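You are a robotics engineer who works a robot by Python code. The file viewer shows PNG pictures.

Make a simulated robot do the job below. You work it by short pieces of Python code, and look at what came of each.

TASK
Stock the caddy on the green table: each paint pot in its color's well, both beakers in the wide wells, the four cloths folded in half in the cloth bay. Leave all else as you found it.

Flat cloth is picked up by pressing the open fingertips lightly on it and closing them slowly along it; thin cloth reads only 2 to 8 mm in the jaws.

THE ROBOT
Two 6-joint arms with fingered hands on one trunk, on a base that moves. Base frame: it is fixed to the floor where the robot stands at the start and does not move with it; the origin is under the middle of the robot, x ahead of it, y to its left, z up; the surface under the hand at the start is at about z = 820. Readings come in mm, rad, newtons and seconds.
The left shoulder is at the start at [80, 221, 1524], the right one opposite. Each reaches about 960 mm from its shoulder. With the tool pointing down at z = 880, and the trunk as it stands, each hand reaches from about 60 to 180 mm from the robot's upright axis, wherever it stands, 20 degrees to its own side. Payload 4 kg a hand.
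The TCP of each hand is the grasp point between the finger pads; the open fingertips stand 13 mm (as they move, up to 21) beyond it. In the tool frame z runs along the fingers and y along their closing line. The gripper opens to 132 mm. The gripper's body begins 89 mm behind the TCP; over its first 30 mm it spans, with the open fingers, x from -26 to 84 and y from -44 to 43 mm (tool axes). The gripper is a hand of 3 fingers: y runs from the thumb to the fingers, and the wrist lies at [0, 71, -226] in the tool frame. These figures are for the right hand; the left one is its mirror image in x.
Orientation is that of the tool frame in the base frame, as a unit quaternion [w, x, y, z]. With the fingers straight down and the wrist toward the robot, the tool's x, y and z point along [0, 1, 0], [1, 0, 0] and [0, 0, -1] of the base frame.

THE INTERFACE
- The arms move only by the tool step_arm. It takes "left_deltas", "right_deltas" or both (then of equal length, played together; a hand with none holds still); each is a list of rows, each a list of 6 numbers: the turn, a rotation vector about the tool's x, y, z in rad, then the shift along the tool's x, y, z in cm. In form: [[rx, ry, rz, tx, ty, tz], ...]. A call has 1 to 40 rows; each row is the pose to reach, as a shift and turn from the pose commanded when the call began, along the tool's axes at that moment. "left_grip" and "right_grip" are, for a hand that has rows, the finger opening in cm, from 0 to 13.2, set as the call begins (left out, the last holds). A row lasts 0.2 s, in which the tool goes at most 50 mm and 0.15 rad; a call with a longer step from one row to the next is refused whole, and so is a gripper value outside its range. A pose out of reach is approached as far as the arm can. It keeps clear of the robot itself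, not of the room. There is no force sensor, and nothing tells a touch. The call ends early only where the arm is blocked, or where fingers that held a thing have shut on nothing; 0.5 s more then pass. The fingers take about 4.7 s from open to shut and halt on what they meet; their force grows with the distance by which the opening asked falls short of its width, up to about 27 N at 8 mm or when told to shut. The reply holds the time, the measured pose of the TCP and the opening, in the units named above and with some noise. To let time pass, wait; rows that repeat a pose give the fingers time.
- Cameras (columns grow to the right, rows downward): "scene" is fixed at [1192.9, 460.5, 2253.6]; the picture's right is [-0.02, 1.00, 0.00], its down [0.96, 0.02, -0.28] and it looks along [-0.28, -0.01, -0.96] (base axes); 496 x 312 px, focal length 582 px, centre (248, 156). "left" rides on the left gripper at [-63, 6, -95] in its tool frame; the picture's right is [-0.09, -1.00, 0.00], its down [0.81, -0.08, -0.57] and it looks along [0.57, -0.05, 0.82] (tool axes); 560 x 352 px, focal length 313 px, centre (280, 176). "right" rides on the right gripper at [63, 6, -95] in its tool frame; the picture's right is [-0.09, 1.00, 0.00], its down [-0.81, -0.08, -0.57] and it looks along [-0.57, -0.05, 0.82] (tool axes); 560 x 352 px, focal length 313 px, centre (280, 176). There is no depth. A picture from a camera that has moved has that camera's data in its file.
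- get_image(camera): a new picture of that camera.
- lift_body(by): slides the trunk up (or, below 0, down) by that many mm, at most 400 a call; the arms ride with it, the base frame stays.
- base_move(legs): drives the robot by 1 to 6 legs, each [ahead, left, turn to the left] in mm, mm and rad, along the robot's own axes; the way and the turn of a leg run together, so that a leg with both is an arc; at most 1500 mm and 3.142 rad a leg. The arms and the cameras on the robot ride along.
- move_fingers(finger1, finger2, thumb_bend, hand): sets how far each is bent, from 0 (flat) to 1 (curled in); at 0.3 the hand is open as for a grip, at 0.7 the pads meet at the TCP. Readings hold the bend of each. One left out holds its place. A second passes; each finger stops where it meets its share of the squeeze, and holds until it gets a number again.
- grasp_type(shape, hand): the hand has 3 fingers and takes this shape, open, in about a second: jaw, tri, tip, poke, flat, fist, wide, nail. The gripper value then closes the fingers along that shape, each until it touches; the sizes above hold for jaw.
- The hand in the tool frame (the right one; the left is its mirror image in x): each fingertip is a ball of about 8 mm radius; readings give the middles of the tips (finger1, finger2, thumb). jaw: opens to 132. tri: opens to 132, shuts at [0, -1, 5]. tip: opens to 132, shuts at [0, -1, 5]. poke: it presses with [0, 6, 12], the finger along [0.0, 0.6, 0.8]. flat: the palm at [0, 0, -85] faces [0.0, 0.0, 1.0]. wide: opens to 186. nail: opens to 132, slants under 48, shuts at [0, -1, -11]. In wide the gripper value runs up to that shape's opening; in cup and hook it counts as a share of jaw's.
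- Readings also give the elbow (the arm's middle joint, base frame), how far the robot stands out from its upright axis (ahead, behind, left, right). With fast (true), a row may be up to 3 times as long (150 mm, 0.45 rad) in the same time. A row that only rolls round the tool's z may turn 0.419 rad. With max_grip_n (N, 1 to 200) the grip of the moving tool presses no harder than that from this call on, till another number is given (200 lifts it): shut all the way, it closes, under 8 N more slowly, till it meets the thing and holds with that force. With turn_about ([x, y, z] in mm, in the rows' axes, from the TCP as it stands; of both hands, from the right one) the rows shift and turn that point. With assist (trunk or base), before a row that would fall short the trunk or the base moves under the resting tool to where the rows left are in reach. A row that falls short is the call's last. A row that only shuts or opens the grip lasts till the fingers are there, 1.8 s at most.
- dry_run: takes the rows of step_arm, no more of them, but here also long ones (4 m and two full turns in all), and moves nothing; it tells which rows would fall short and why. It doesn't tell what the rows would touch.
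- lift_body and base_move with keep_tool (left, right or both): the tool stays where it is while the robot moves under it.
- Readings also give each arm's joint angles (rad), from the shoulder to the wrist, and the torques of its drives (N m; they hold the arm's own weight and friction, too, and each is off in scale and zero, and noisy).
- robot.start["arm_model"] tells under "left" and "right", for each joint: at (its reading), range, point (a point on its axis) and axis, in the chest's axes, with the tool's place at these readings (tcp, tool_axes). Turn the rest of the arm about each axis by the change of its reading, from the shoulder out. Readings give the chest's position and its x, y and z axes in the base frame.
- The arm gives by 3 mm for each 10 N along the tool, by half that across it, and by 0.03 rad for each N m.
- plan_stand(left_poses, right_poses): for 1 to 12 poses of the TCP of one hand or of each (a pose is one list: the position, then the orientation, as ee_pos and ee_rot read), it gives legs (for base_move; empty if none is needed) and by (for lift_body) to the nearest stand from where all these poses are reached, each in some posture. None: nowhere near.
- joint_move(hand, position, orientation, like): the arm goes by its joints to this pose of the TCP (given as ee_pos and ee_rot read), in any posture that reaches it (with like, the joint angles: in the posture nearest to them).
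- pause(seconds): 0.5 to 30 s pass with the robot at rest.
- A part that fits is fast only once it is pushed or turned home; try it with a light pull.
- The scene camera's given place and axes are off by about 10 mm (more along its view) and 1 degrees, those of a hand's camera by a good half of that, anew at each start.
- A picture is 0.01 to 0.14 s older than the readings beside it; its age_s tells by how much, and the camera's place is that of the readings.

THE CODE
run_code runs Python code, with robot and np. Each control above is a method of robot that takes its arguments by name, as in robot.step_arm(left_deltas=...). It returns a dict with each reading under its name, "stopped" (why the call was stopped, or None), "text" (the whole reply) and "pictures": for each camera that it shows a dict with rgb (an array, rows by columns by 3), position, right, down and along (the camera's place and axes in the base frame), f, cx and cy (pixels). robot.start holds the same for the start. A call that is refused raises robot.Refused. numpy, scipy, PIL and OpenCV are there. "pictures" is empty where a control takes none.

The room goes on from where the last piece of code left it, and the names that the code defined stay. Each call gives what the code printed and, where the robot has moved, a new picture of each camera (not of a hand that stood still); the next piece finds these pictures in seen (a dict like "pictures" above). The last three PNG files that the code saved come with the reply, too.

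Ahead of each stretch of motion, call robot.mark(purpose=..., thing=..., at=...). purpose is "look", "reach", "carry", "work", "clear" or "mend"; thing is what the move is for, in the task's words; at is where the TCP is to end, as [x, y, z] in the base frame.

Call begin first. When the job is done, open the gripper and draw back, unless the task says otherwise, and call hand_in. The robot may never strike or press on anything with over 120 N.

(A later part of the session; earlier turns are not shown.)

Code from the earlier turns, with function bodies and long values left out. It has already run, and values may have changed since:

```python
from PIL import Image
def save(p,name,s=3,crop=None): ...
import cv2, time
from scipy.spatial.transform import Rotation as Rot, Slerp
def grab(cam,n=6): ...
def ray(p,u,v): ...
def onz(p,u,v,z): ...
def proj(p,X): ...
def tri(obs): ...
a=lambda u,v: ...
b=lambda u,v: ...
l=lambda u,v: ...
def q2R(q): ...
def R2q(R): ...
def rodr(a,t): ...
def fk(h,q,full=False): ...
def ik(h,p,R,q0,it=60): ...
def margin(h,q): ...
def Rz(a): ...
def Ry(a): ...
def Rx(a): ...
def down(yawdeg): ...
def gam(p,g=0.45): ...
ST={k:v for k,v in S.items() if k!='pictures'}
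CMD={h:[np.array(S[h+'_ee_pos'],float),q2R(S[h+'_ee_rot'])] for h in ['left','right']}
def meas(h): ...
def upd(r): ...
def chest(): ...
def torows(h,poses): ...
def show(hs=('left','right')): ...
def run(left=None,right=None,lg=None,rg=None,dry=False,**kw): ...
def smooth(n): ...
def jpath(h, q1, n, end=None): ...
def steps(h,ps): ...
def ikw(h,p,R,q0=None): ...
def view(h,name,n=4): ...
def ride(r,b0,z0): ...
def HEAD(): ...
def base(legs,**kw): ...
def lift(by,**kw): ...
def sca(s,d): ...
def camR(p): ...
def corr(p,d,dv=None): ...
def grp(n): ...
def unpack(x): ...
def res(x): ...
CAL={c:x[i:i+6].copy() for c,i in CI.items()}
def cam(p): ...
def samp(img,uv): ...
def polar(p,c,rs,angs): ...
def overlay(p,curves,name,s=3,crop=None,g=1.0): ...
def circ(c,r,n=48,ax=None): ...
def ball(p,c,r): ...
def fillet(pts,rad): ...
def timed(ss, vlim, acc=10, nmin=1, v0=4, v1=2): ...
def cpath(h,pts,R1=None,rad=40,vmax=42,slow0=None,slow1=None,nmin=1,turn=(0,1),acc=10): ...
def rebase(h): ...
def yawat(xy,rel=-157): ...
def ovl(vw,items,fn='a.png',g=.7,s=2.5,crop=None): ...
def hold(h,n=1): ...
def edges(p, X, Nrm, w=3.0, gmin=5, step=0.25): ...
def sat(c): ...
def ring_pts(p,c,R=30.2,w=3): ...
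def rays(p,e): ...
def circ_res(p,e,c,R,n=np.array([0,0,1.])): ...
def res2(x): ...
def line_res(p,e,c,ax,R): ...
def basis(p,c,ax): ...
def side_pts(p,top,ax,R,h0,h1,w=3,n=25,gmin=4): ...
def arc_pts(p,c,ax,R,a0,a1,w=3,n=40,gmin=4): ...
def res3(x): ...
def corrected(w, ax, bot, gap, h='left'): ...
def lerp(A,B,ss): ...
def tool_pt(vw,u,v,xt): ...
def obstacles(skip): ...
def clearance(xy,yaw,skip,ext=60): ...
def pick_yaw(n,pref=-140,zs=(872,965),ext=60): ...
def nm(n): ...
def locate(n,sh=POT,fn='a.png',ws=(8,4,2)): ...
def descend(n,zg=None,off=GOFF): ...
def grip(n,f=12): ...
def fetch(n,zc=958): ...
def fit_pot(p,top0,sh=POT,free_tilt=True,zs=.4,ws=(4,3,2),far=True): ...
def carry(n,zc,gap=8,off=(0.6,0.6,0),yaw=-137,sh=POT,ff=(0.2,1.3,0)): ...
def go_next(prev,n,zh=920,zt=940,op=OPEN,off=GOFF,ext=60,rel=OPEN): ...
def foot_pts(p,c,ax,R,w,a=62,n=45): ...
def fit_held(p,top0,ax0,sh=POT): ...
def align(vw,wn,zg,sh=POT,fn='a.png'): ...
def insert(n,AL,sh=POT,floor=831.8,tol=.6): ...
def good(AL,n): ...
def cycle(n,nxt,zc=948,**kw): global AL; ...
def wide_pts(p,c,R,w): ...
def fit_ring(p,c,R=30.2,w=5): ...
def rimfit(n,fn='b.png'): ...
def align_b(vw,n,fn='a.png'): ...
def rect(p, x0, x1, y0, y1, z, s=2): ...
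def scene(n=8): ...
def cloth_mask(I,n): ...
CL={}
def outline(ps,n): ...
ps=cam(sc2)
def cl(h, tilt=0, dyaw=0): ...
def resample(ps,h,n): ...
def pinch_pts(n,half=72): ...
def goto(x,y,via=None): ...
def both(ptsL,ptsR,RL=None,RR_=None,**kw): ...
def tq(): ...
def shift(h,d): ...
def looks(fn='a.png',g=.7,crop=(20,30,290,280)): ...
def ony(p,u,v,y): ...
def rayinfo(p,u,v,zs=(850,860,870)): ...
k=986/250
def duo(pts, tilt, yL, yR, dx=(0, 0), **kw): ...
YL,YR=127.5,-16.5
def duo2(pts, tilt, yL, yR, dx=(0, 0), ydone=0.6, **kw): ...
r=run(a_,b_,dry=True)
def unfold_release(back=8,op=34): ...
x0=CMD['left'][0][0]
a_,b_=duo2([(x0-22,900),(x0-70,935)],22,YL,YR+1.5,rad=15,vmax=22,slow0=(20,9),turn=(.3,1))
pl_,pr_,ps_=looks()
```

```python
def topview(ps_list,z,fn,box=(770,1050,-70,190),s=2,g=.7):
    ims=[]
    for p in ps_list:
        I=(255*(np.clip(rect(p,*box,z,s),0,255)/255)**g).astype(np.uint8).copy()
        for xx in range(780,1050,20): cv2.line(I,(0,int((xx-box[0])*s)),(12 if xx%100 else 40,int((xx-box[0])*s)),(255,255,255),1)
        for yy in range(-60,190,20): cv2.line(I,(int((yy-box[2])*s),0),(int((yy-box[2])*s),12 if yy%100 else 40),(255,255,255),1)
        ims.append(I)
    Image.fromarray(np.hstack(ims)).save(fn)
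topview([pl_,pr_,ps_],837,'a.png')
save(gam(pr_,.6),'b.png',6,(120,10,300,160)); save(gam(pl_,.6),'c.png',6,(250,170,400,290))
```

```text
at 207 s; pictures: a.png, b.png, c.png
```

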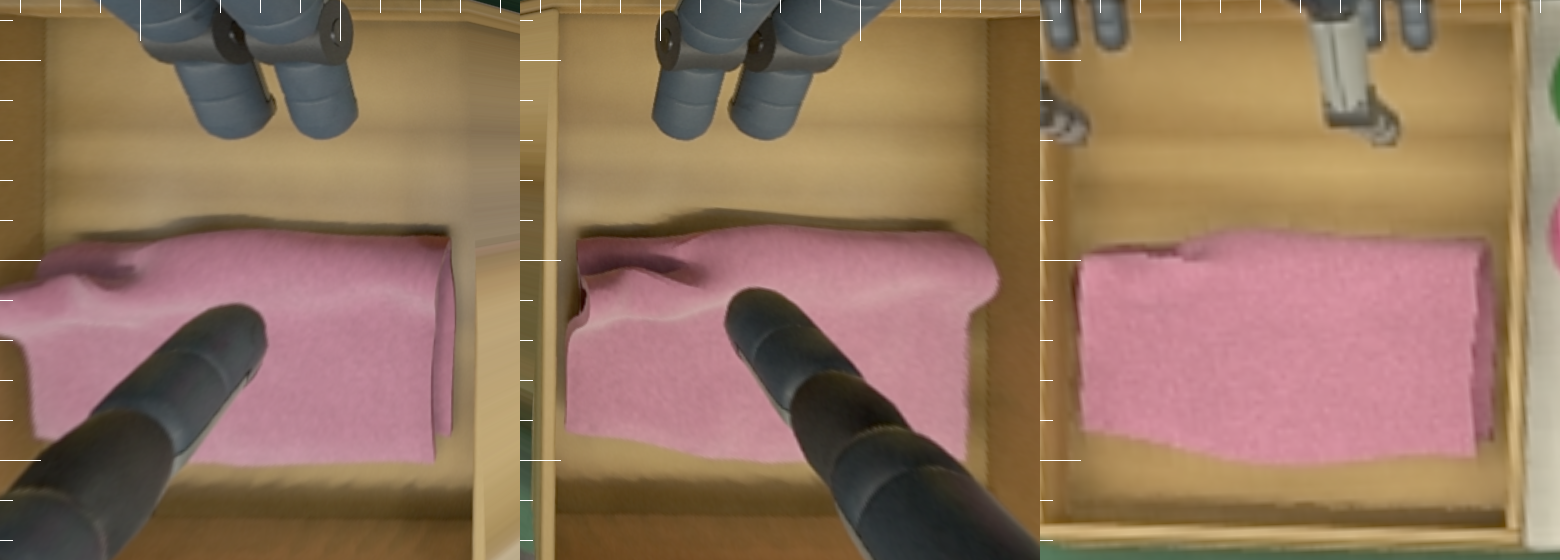

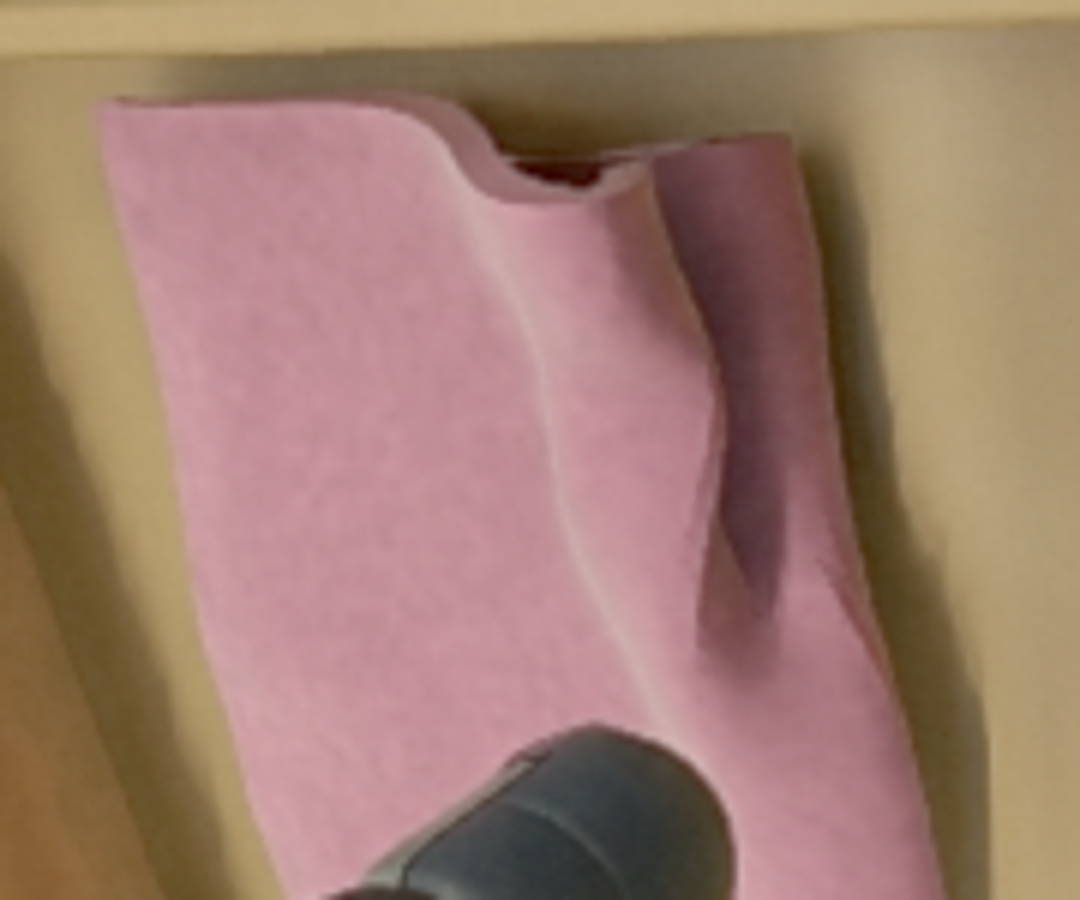

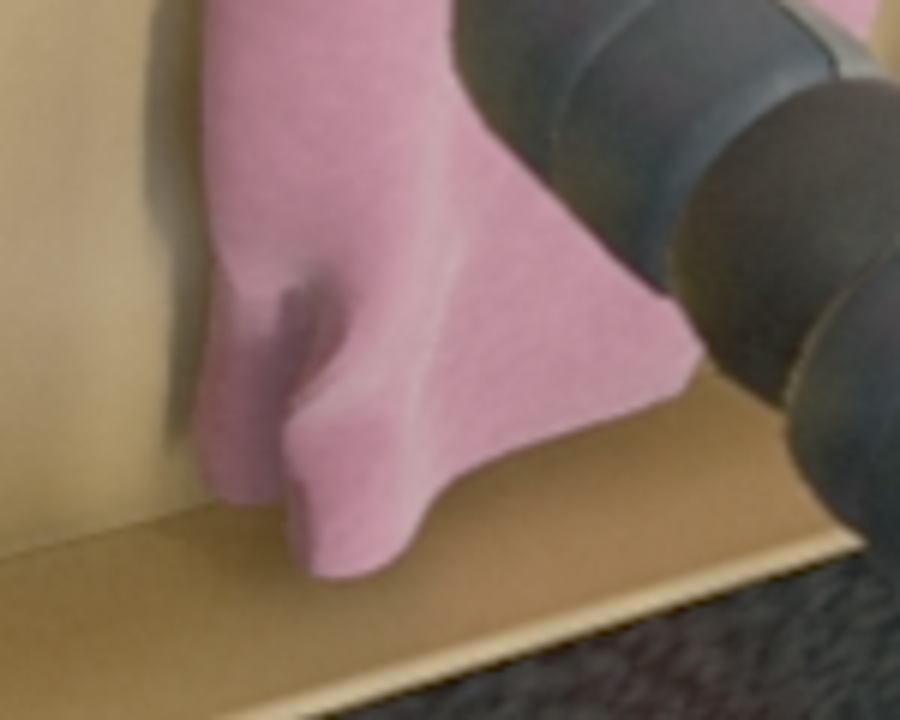

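```python
def hand_outline(n,pl_,pr_,fn='a.png'):
    c=CL[n]; yc=np.mean(c['ys']); y0=round(yc)-125; out={}; ims=[]
    for h,p,yy in (('left',pl_,yc+72),('right',pr_,yc-72)):
        I=rect(p,480,765,y0,y0+250,825); ims.append(I)
    im=np.hstack(ims+[rect(ps,480,765,y0,y0+250,825)]).astype(np.uint8).copy()
    for k_ in range(3):
        for j,dy in enumerate((-90,-70,-35,0,35,70,90)):
            for xx in c['e'][j]: cv2.circle(im,(int(k_*500+(c['c'][1]+dy-y0)*2),int((xx-480)*2)),3,(0,255,255),1)
        for yy in c['ys']: cv2.circle(im,(int(k_*500+(yy-y0)*2),int((c['c'][0]-480)*2)),3,(0,255,255),1)
    Image.fromarray(im).save(fn)
TP=-1.2
PP,yc=pinch_pts('yellow'); print(PP)
rebase('left'); rebase('right'); xm=(PP['left'][0]+PP['right'][0])/2-.8; dxx=(PP['left'][0]-PP['right'][0])/2
a_,b_=duo2([(700,932),(xm,925),(xm,895)],TP,PP['left'][1],PP['right'][1],dx=(dxx,-dxx),rad=[(30,30),(35,22)],vmax=35,turn=(0,.85))
robot.mark(purpose='reach',thing='yellow cloth',at=[float(PP['left'][0]),float(PP['left'][1]),836.])
run(a_,b_); show()
pl_,pr_,ps_=looks('b.png'); hand_outline('yellow',pl_,pr_)
```

```text
{'left': array([622.25, 114.5 ]), 'right': array([617. , -29.5])}
left pos [621.1 115.7 895.9] err [-0.35  1.2   0.9 ] roterr(mrad) [-1. -3. -6.] open 33.4 q [-0.51  0.07  2.18 -0.3  -1.63 -2.76]
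right pos [616.2 -26.7 895.6] err [0.  2.8 0.6] roterr(mrad) [  1.  -3. -11.] open 34.1 q [-0.39  0.01  2.26 -0.25 -1.62 -2.83]
t 209.2 base [159.7, 66.9, 0.006] chest [166.2, 65.8, 1308.7]
at 209 s; pictures: scene, right, left, b.png, a.png
```

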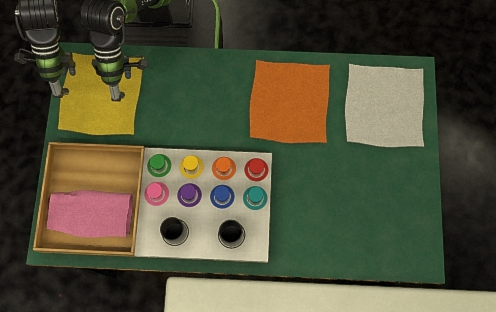

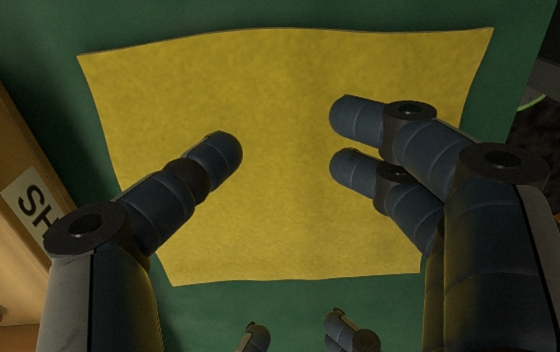

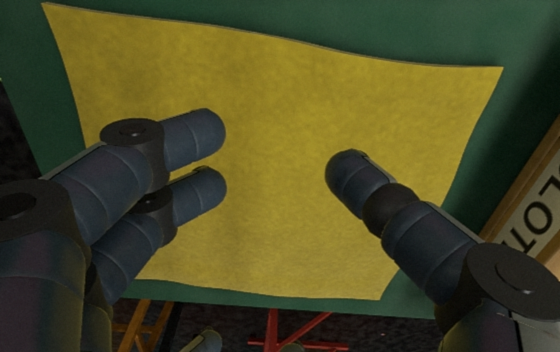

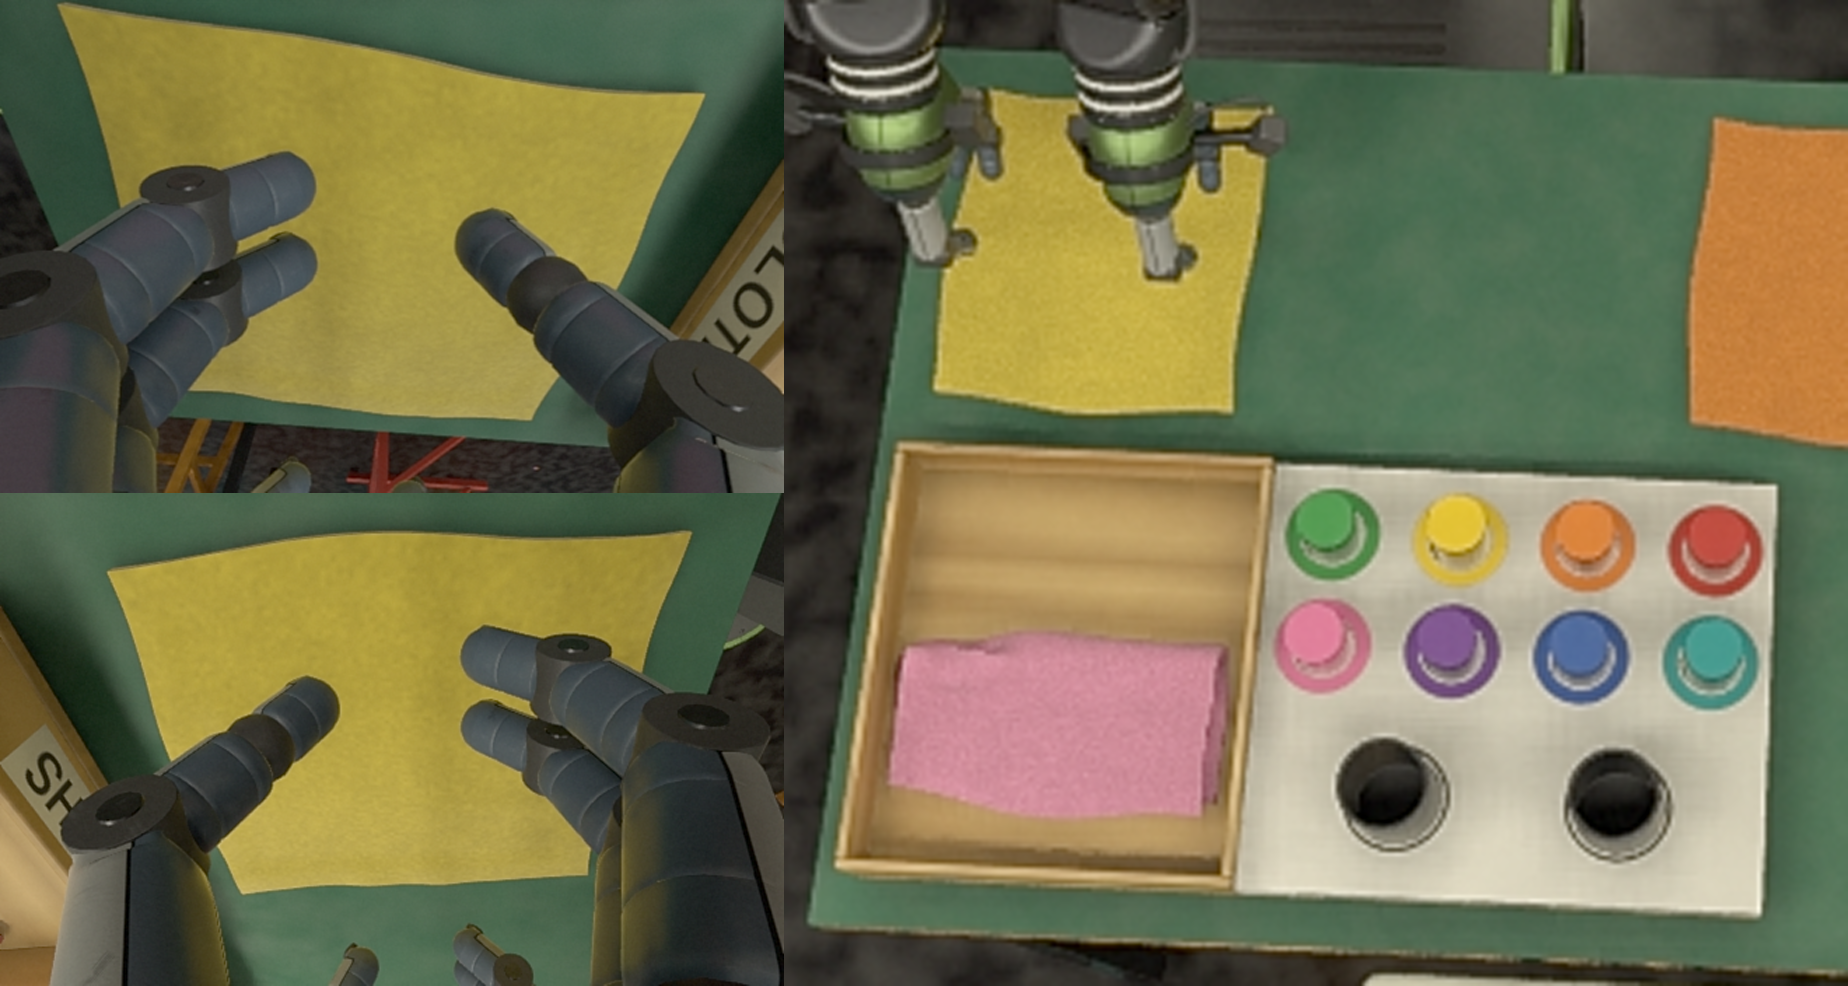

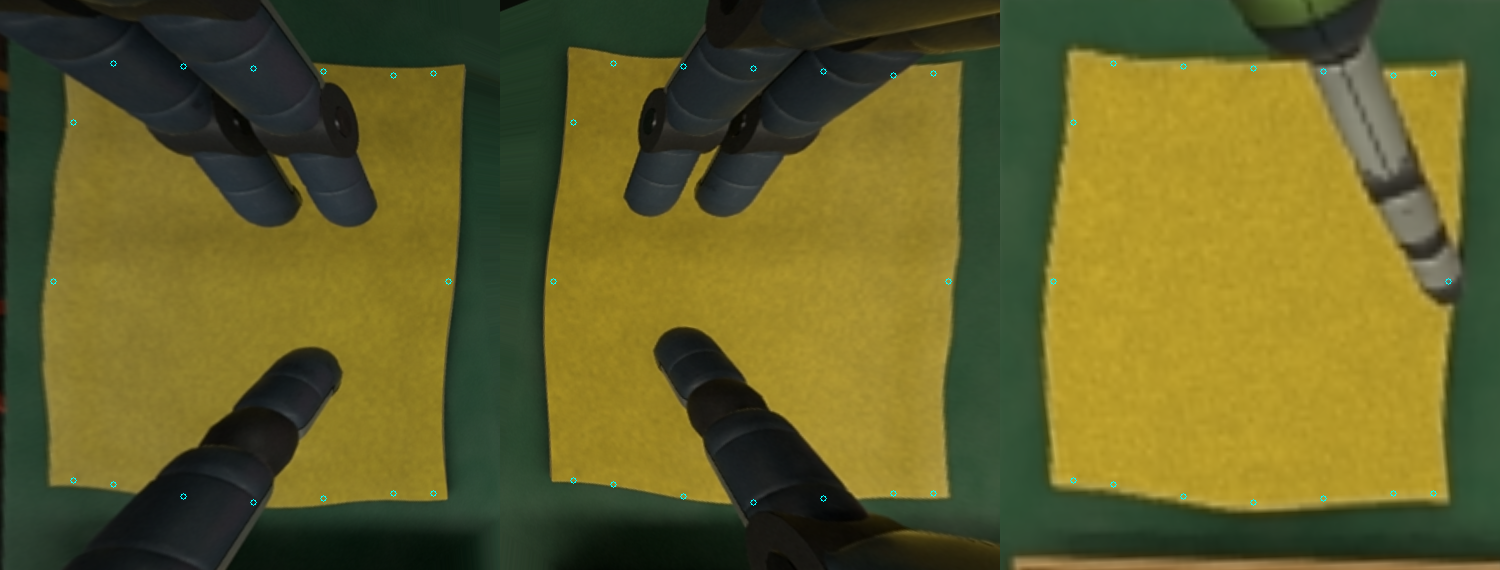

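```python
def press(L_,R_,name,zp=836.):
    rebase('left'); rebase('right')
    a_,b_=both([np.r_[L_,868],np.r_[L_,zp]],[np.r_[R_,868],np.r_[R_,zp]],rad=10,slow1=(10,5))
    robot.mark(purpose='reach',thing=name+' cloth',at=[float(L_[0]),float(L_[1]),zp])
    run(a_,b_); show(); tq(); print(ST['left_fingertips'],ST['right_fingertips'])
def pinch(f=12):
    run(hold('left',7),hold('right',7),lg=0,rg=0,max_grip_n=f); show(); print(ST['left_fingertips'],ST['right_fingertips'])
press(np.array([621.3+2,114.5]),np.array([615.3+2,-29.5]),'yellow',835.7)
if min(meas(h)[0][2]-CMD[h][0][2] for h in CMD)>0.2: pinch()
pl_,pr_,ps_=looks()
```

```text
left pos [623.6 114.  837.6] err [ 0.3 -0.5  1.9] roterr(mrad) [-1. -3. -6.] open 33.7 q [-0.51  0.01  2.07 -0.31 -1.46 -2.71]
right pos [617.5 -29.6 837. ] err [ 0.2 -0.1  1.3] roterr(mrad) [ -0.  -1. -11.] open 34.1 q [-0.38 -0.07  2.15 -0.25 -1.44 -2.79]
t 210.8 base [159.7, 66.9, 0.006] chest [165.6, 65.7, 1308.8]
tq L 7.59 7.42 0.49 R 3.97 7.44 0.67
[[-11.4, 25.2, 5.6], [11.8, 24.5, 4.8], [0.3, -26.2, 4.8]] [[11.7, 25.3, 4.8], [-12.5, 24.9, 4.8], [-0.2, -26.1, 3.6]]
left pos [623.2 113.6 837.6] err [-0.1 -0.9  1.9] roterr(mrad) [-1. -3. -6.] open 0.0 q [-0.51  0.01  2.07 -0.3  -1.46 -2.71]
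right pos [617.6 -29.5 836.2] err [0.3 0.  0.5] roterr(mrad) [ -0.  -1. -11.] open 6.6 q [-0.38 -0.07  2.15 -0.25 -1.44 -2.79]
t 214.3 base [159.7, 66.9, 0.006] chest [165.0, 65.7, 1308.7]
[[-12.2, 6.0, 4.5], [11.9, 7.6, 6.2], [-1.1, -5.9, 1.6]] [[12.6, 1.3, 5.8], [-11.5, 3.8, 3.5], [0.2, -14.4, 3.2]]
at 214 s; pictures: scene, right, left, a.png
```

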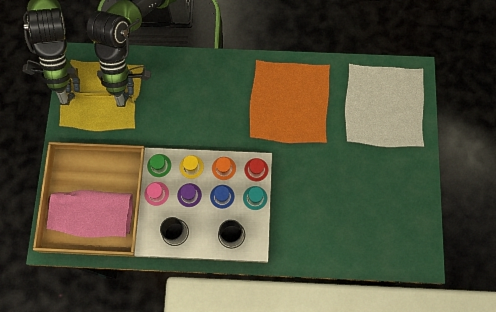

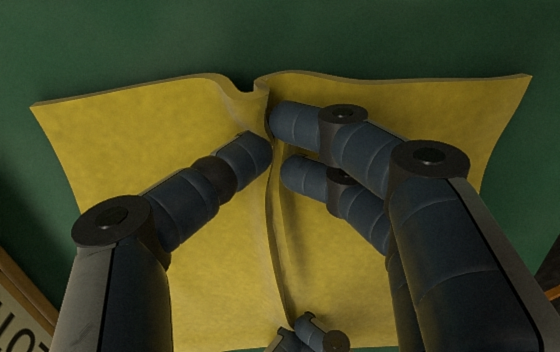

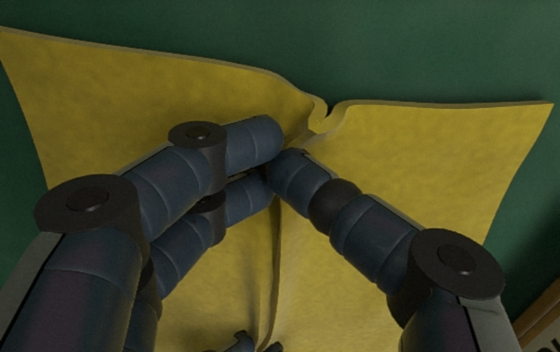

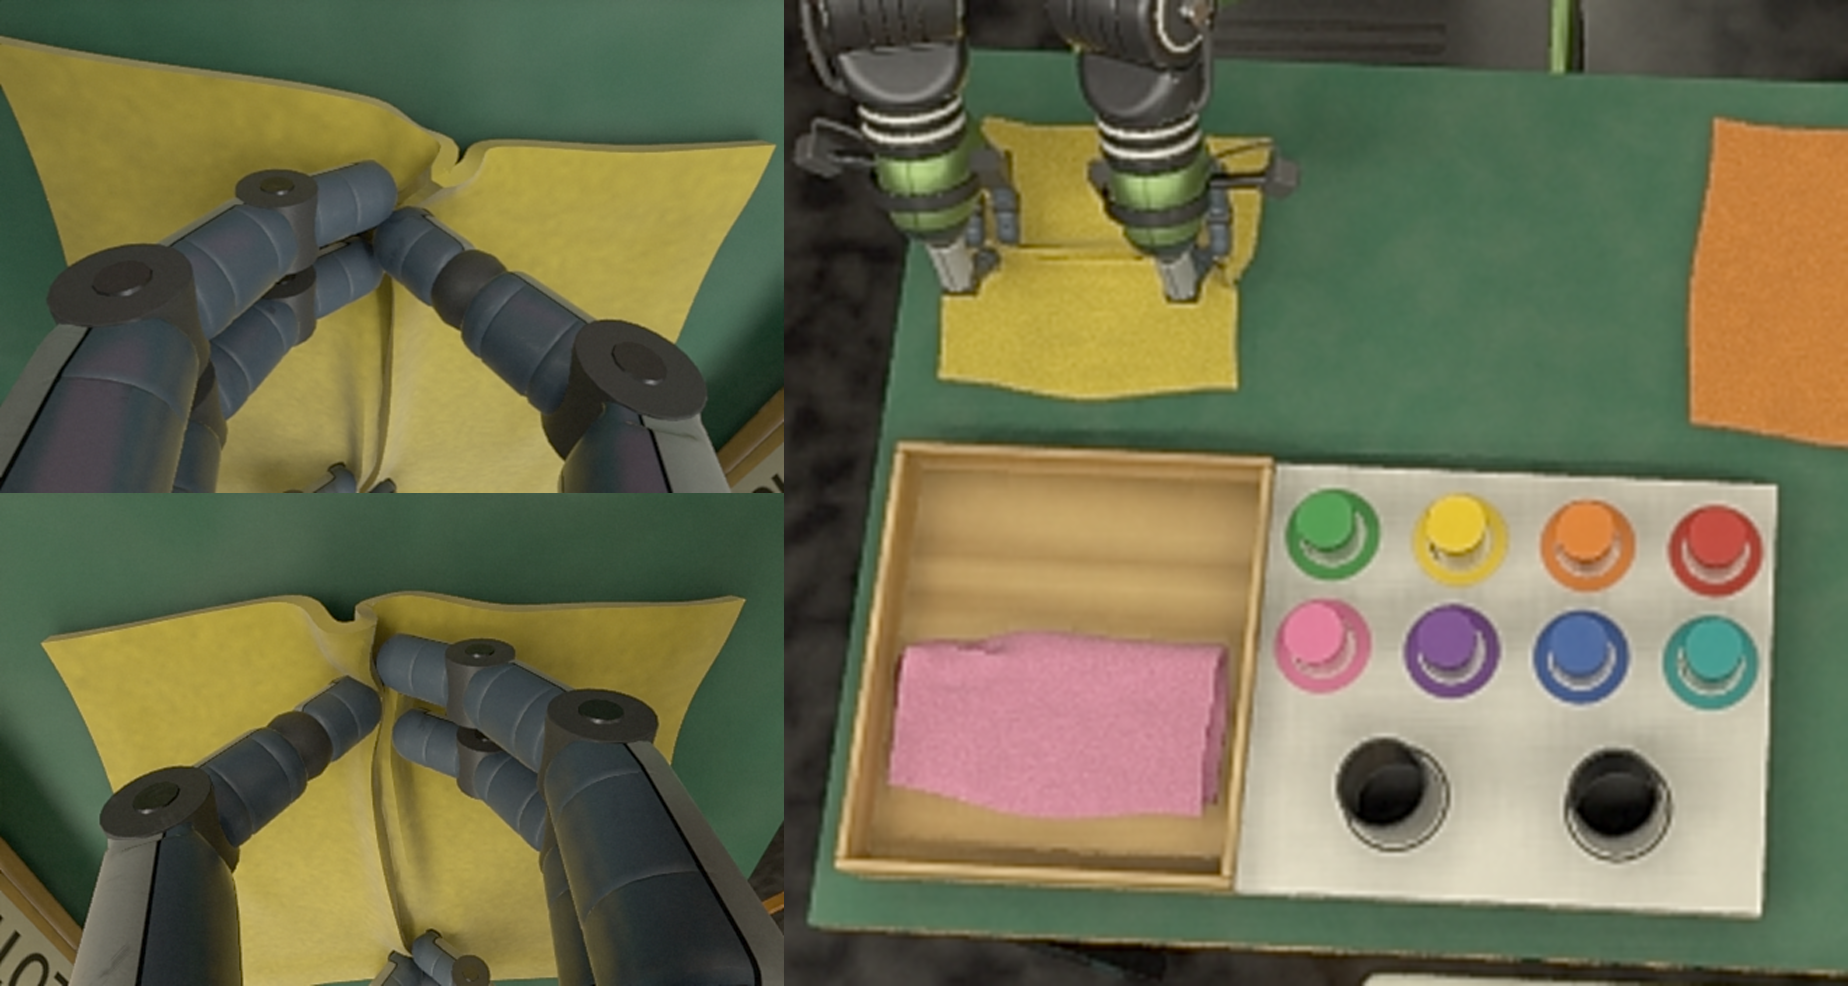

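```python
save(gam(pl_,.6),'b.png',6,(190,70,390,230))
L0p=CMD['left'][0].copy(); R0p=CMD['right'][0].copy()
robot.mark(purpose='work',thing='yellow cloth',at=[float(L0p[0]),float(L0p[1]),965.])
run([shift('left',[0,0,d]) for d in (4,10,17,24,31,36)],[shift('right',[0,0,d]) for d in (4,10,17,24,31,36)]); show(); print(ST['left_fingertips'],ST['right_fingertips'])
pl_,pr_,ps_=looks()
```

```text
left pos [623.5 114.  871.3] err [ 0.2 -0.5 -0.4] roterr(mrad) [-1. -3. -6.] open 0.0 q [-0.51  0.04  2.13 -0.3  -1.56 -2.74]
right pos [617.4 -29.8 870.8] err [ 0.1 -0.3 -0.9] roterr(mrad) [  1.   0. -11.] open 6.2 q [-0.38 -0.03  2.21 -0.25 -1.54 -2.82]
t 216.0 base [159.7, 66.9, 0.006] chest [166.1, 65.7, 1308.6]
[[-11.5, 3.7, 3.9], [12.5, 2.6, 3.5], [0.1, -2.7, 0.8]] [[12.6, 1.3, 5.8], [-11.9, 4.1, 2.3], [0.2, -14.4, 3.2]]
at 216 s; pictures: scene, right, left, b.png, a.png
```

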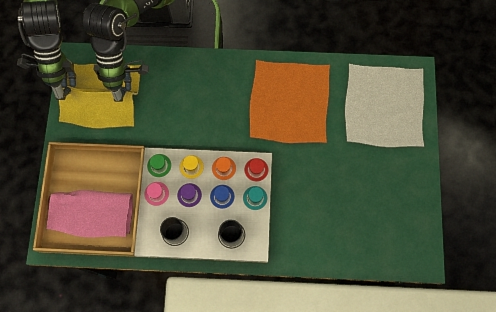

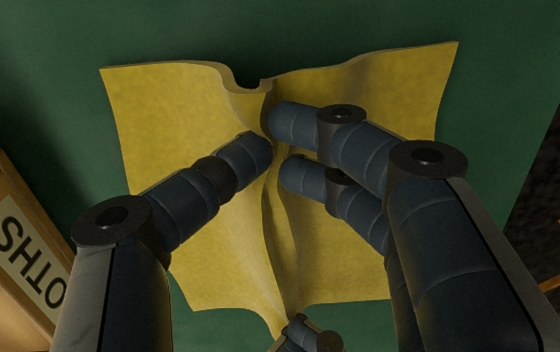

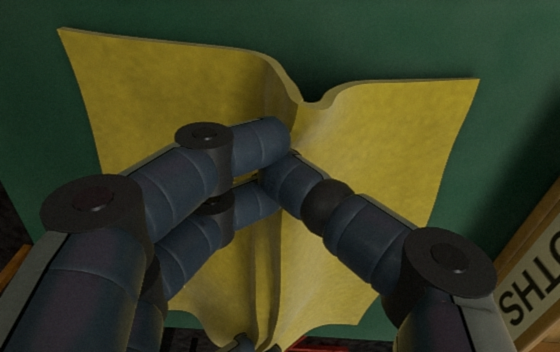

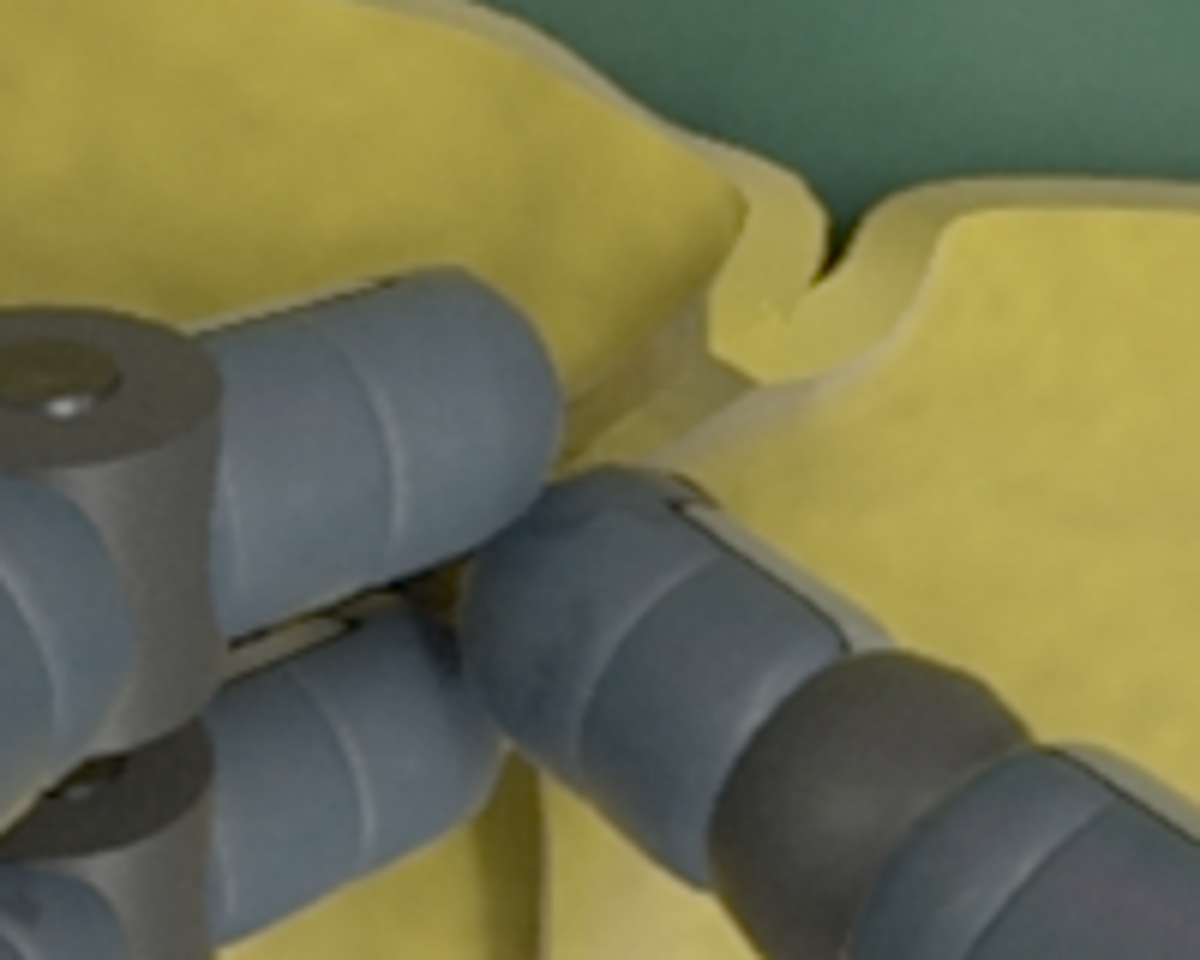

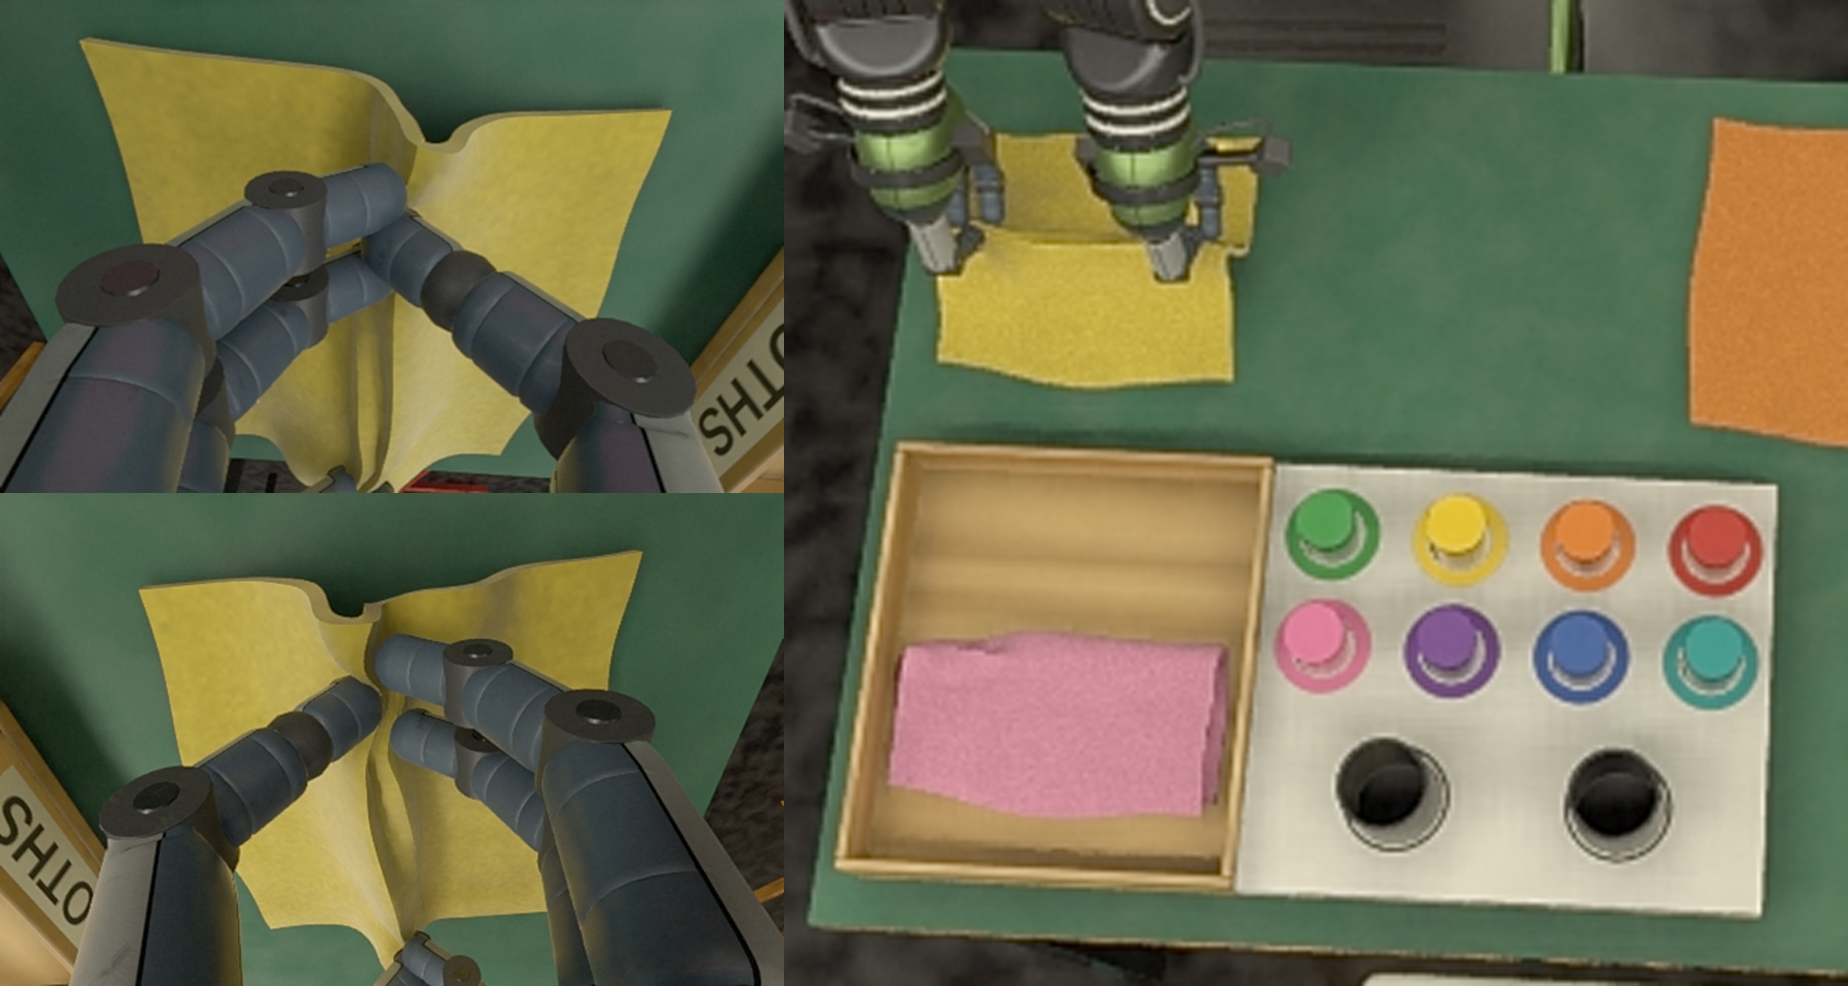

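```python
a1=grab('right',8); a2=grab('left',8)
save(gam(a1,.55),'a.png',10,(240,280,360,352)); save(gam(a2,.55),'b.png',6,(200,60,400,240))
print(tri([(ps_,20+(1243-784)/k,30+252/k),(pl_,440/1.4,152/1.4)]))
tp,tR=meas('left'); print([ (tp+tR@np.array(t)).round(1) for t in ST['left_fingertips']],[proj(pr_,tp+tR@np.array(t)) for t in ST['left_fingertips']])
```

```text
(array([634.93, 144.23, 872.69]), [np.float64(1.742869872082837), np.float64(16.027645321229)])
[array([619.8, 125.5, 867.5]), array([620.8, 101.5, 867.9]), array([626.2, 113.9, 870.5])] [array([300.08, 348.89]), array([296.22, 330.89]), array([289.46, 345.4 ])]
at 216 s; pictures: a.png, b.png
```

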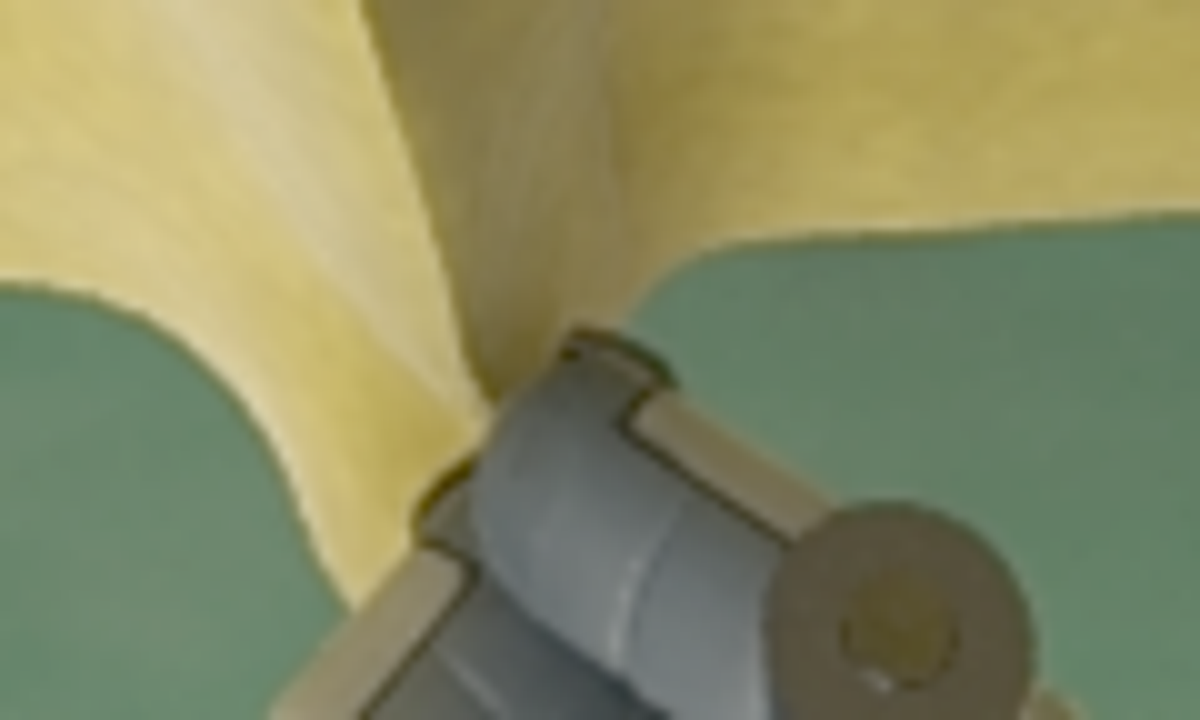

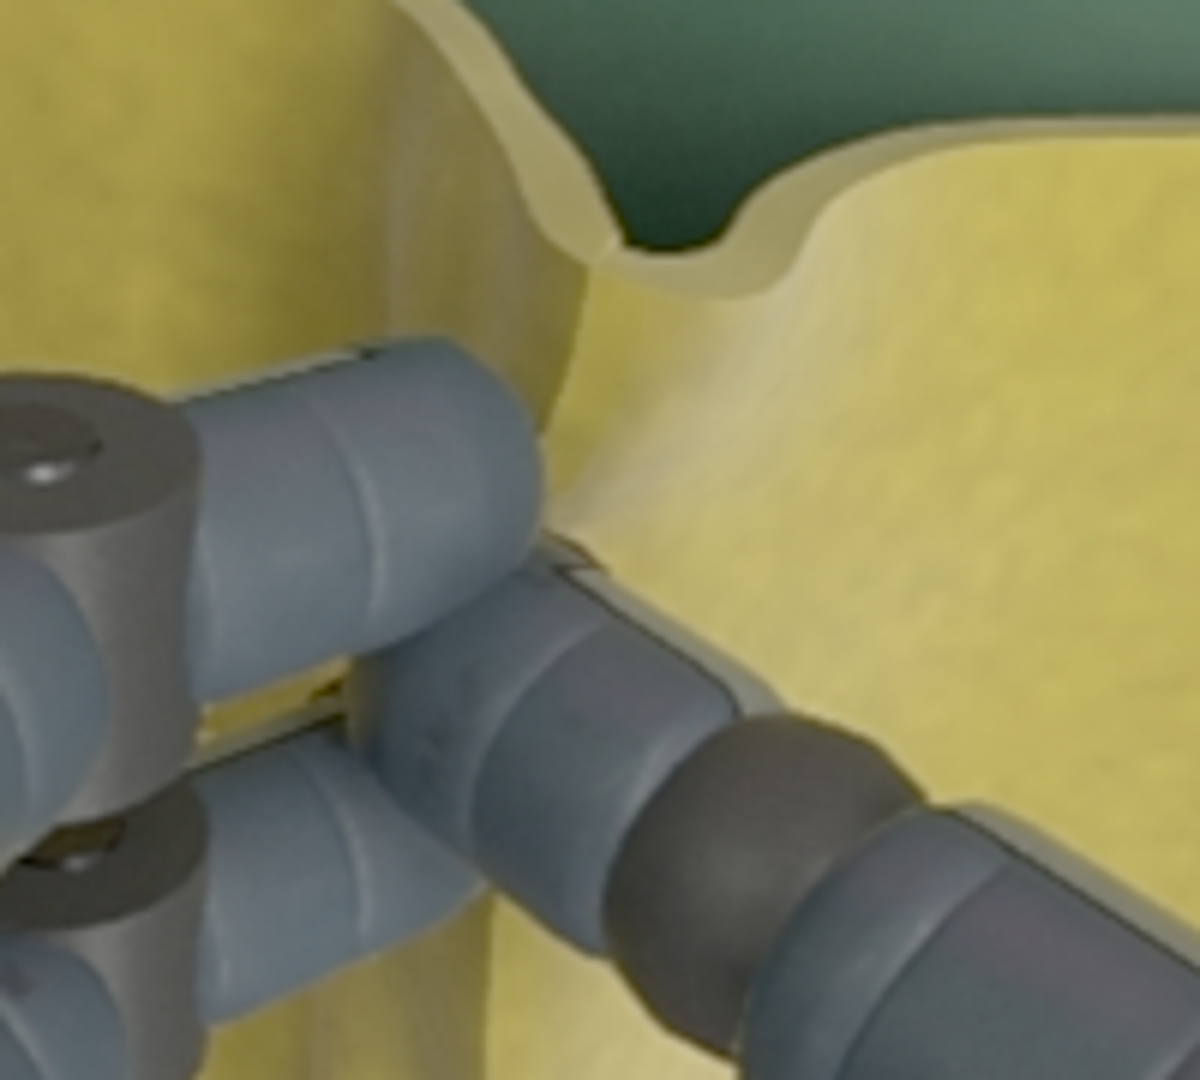

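```python
a_,b_=duo2([(624,965)],0,114.5,-29.5,dx=(1,-1),vmax=16,acc=5)
run(a_,b_); show(); print(ST['left_fingertips'],ST['right_fingertips'])
pl_,pr_,ps_=looks()
```

```text
left pos [625.2 114.  965. ] err [ 0.2 -0.5  0. ] roterr(mrad) [-1.  4. -3.] open 0.0 q [-0.52  0.2   2.26 -0.32 -1.82 -2.82]
right pos [623.1 -29.7 964.5] err [ 0.1 -0.2 -0.5] roterr(mrad) [ 1. -4. -8.] open 6.2 q [-0.38  0.14  2.35 -0.26 -1.81 -2.89]
t 218.2 base [159.7, 66.9, 0.006] chest [166.5, 65.7, 1308.6]
[[-11.6, 5.6, 5.6], [11.2, 4.1, 4.2], [0.1, -4.8, 2.7]] [[12.6, 1.3, 5.8], [-11.9, 4.1, 2.3], [0.2, -14.4, 3.2]]
at 218 s; pictures: scene, right, left, a.png
```

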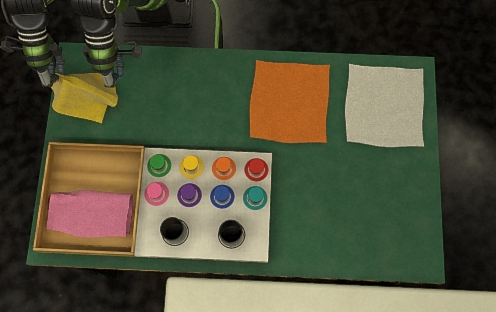

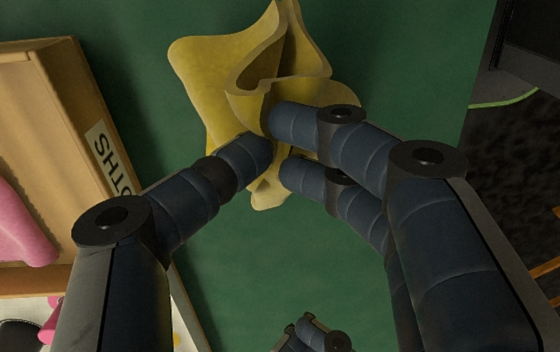

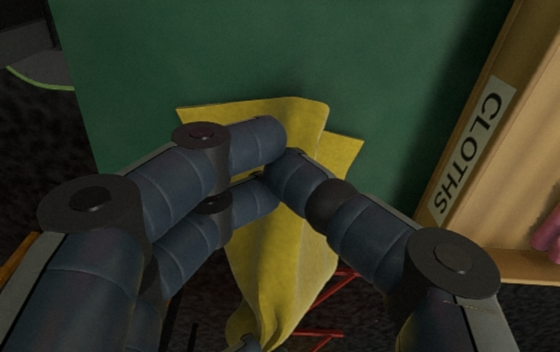

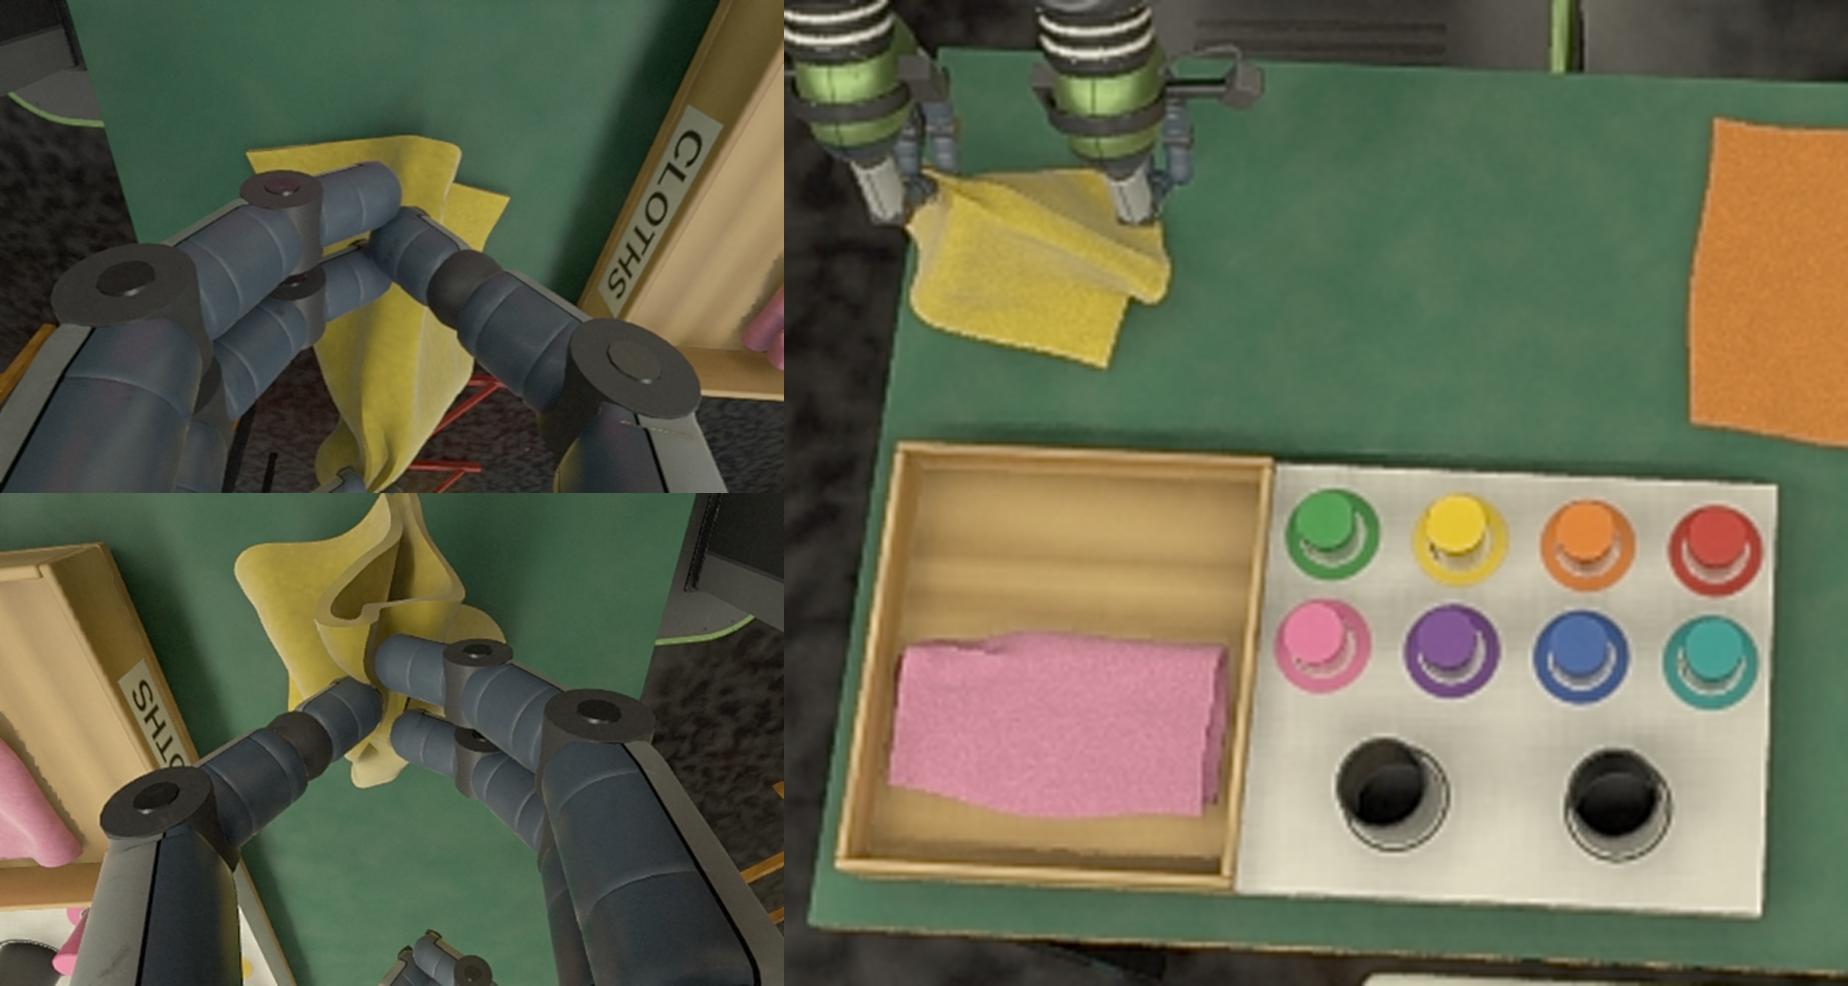

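```python
sA=scene(10); lA=corr(dict(grab('left',8)),CAL['left']); rA=corr(dict(grab('right',8)),CAL['right'])
save(gam(sA,.6),'a.png',14,(35,55,135,135)); save(gam(lA,.55),'b.png',5,(150,70,410,352)); save(gam(rA,.55),'c.png',5,(150,0,390,230))
print('near-left corner',onz(lA,248/1.4,152/1.4,825),'bend',onz(lA,415/1.4,136/1.4,825),'far-left corner',onz(lA,510/1.4,198/1.4,825),onz(sA,20+(1109-784)/k,30+368/k,825),'emerges',onz(lA,452/1.4,183/1.4,825))
print('hump',[onz(lA,460/1.4,150/1.4,z) for z in (830,840,850)],[onz(sA,20+(1165-784)/k,30+295/k,z) for z in (830,840,850)])
```

```text
near-left corner [551.73  70.21 825.  ] bend [642.29  87.27 825.  ] far-left corner [702.54  54.15 825.  ] [703.07  56.5  825.  ] emerges [666.83  60.99 825.  ]
hump [array([666.83,  83.51, 830.  ]), array([664.81,  87.71, 840.  ]), array([662.78,  91.91, 850.  ])] [array([652.31,  89.77, 830.  ]), array([656.08,  92.34, 840.  ]), array([659.85,  94.9 , 850.  ])]
at 218 s; pictures: a.png, b.png, c.png
```

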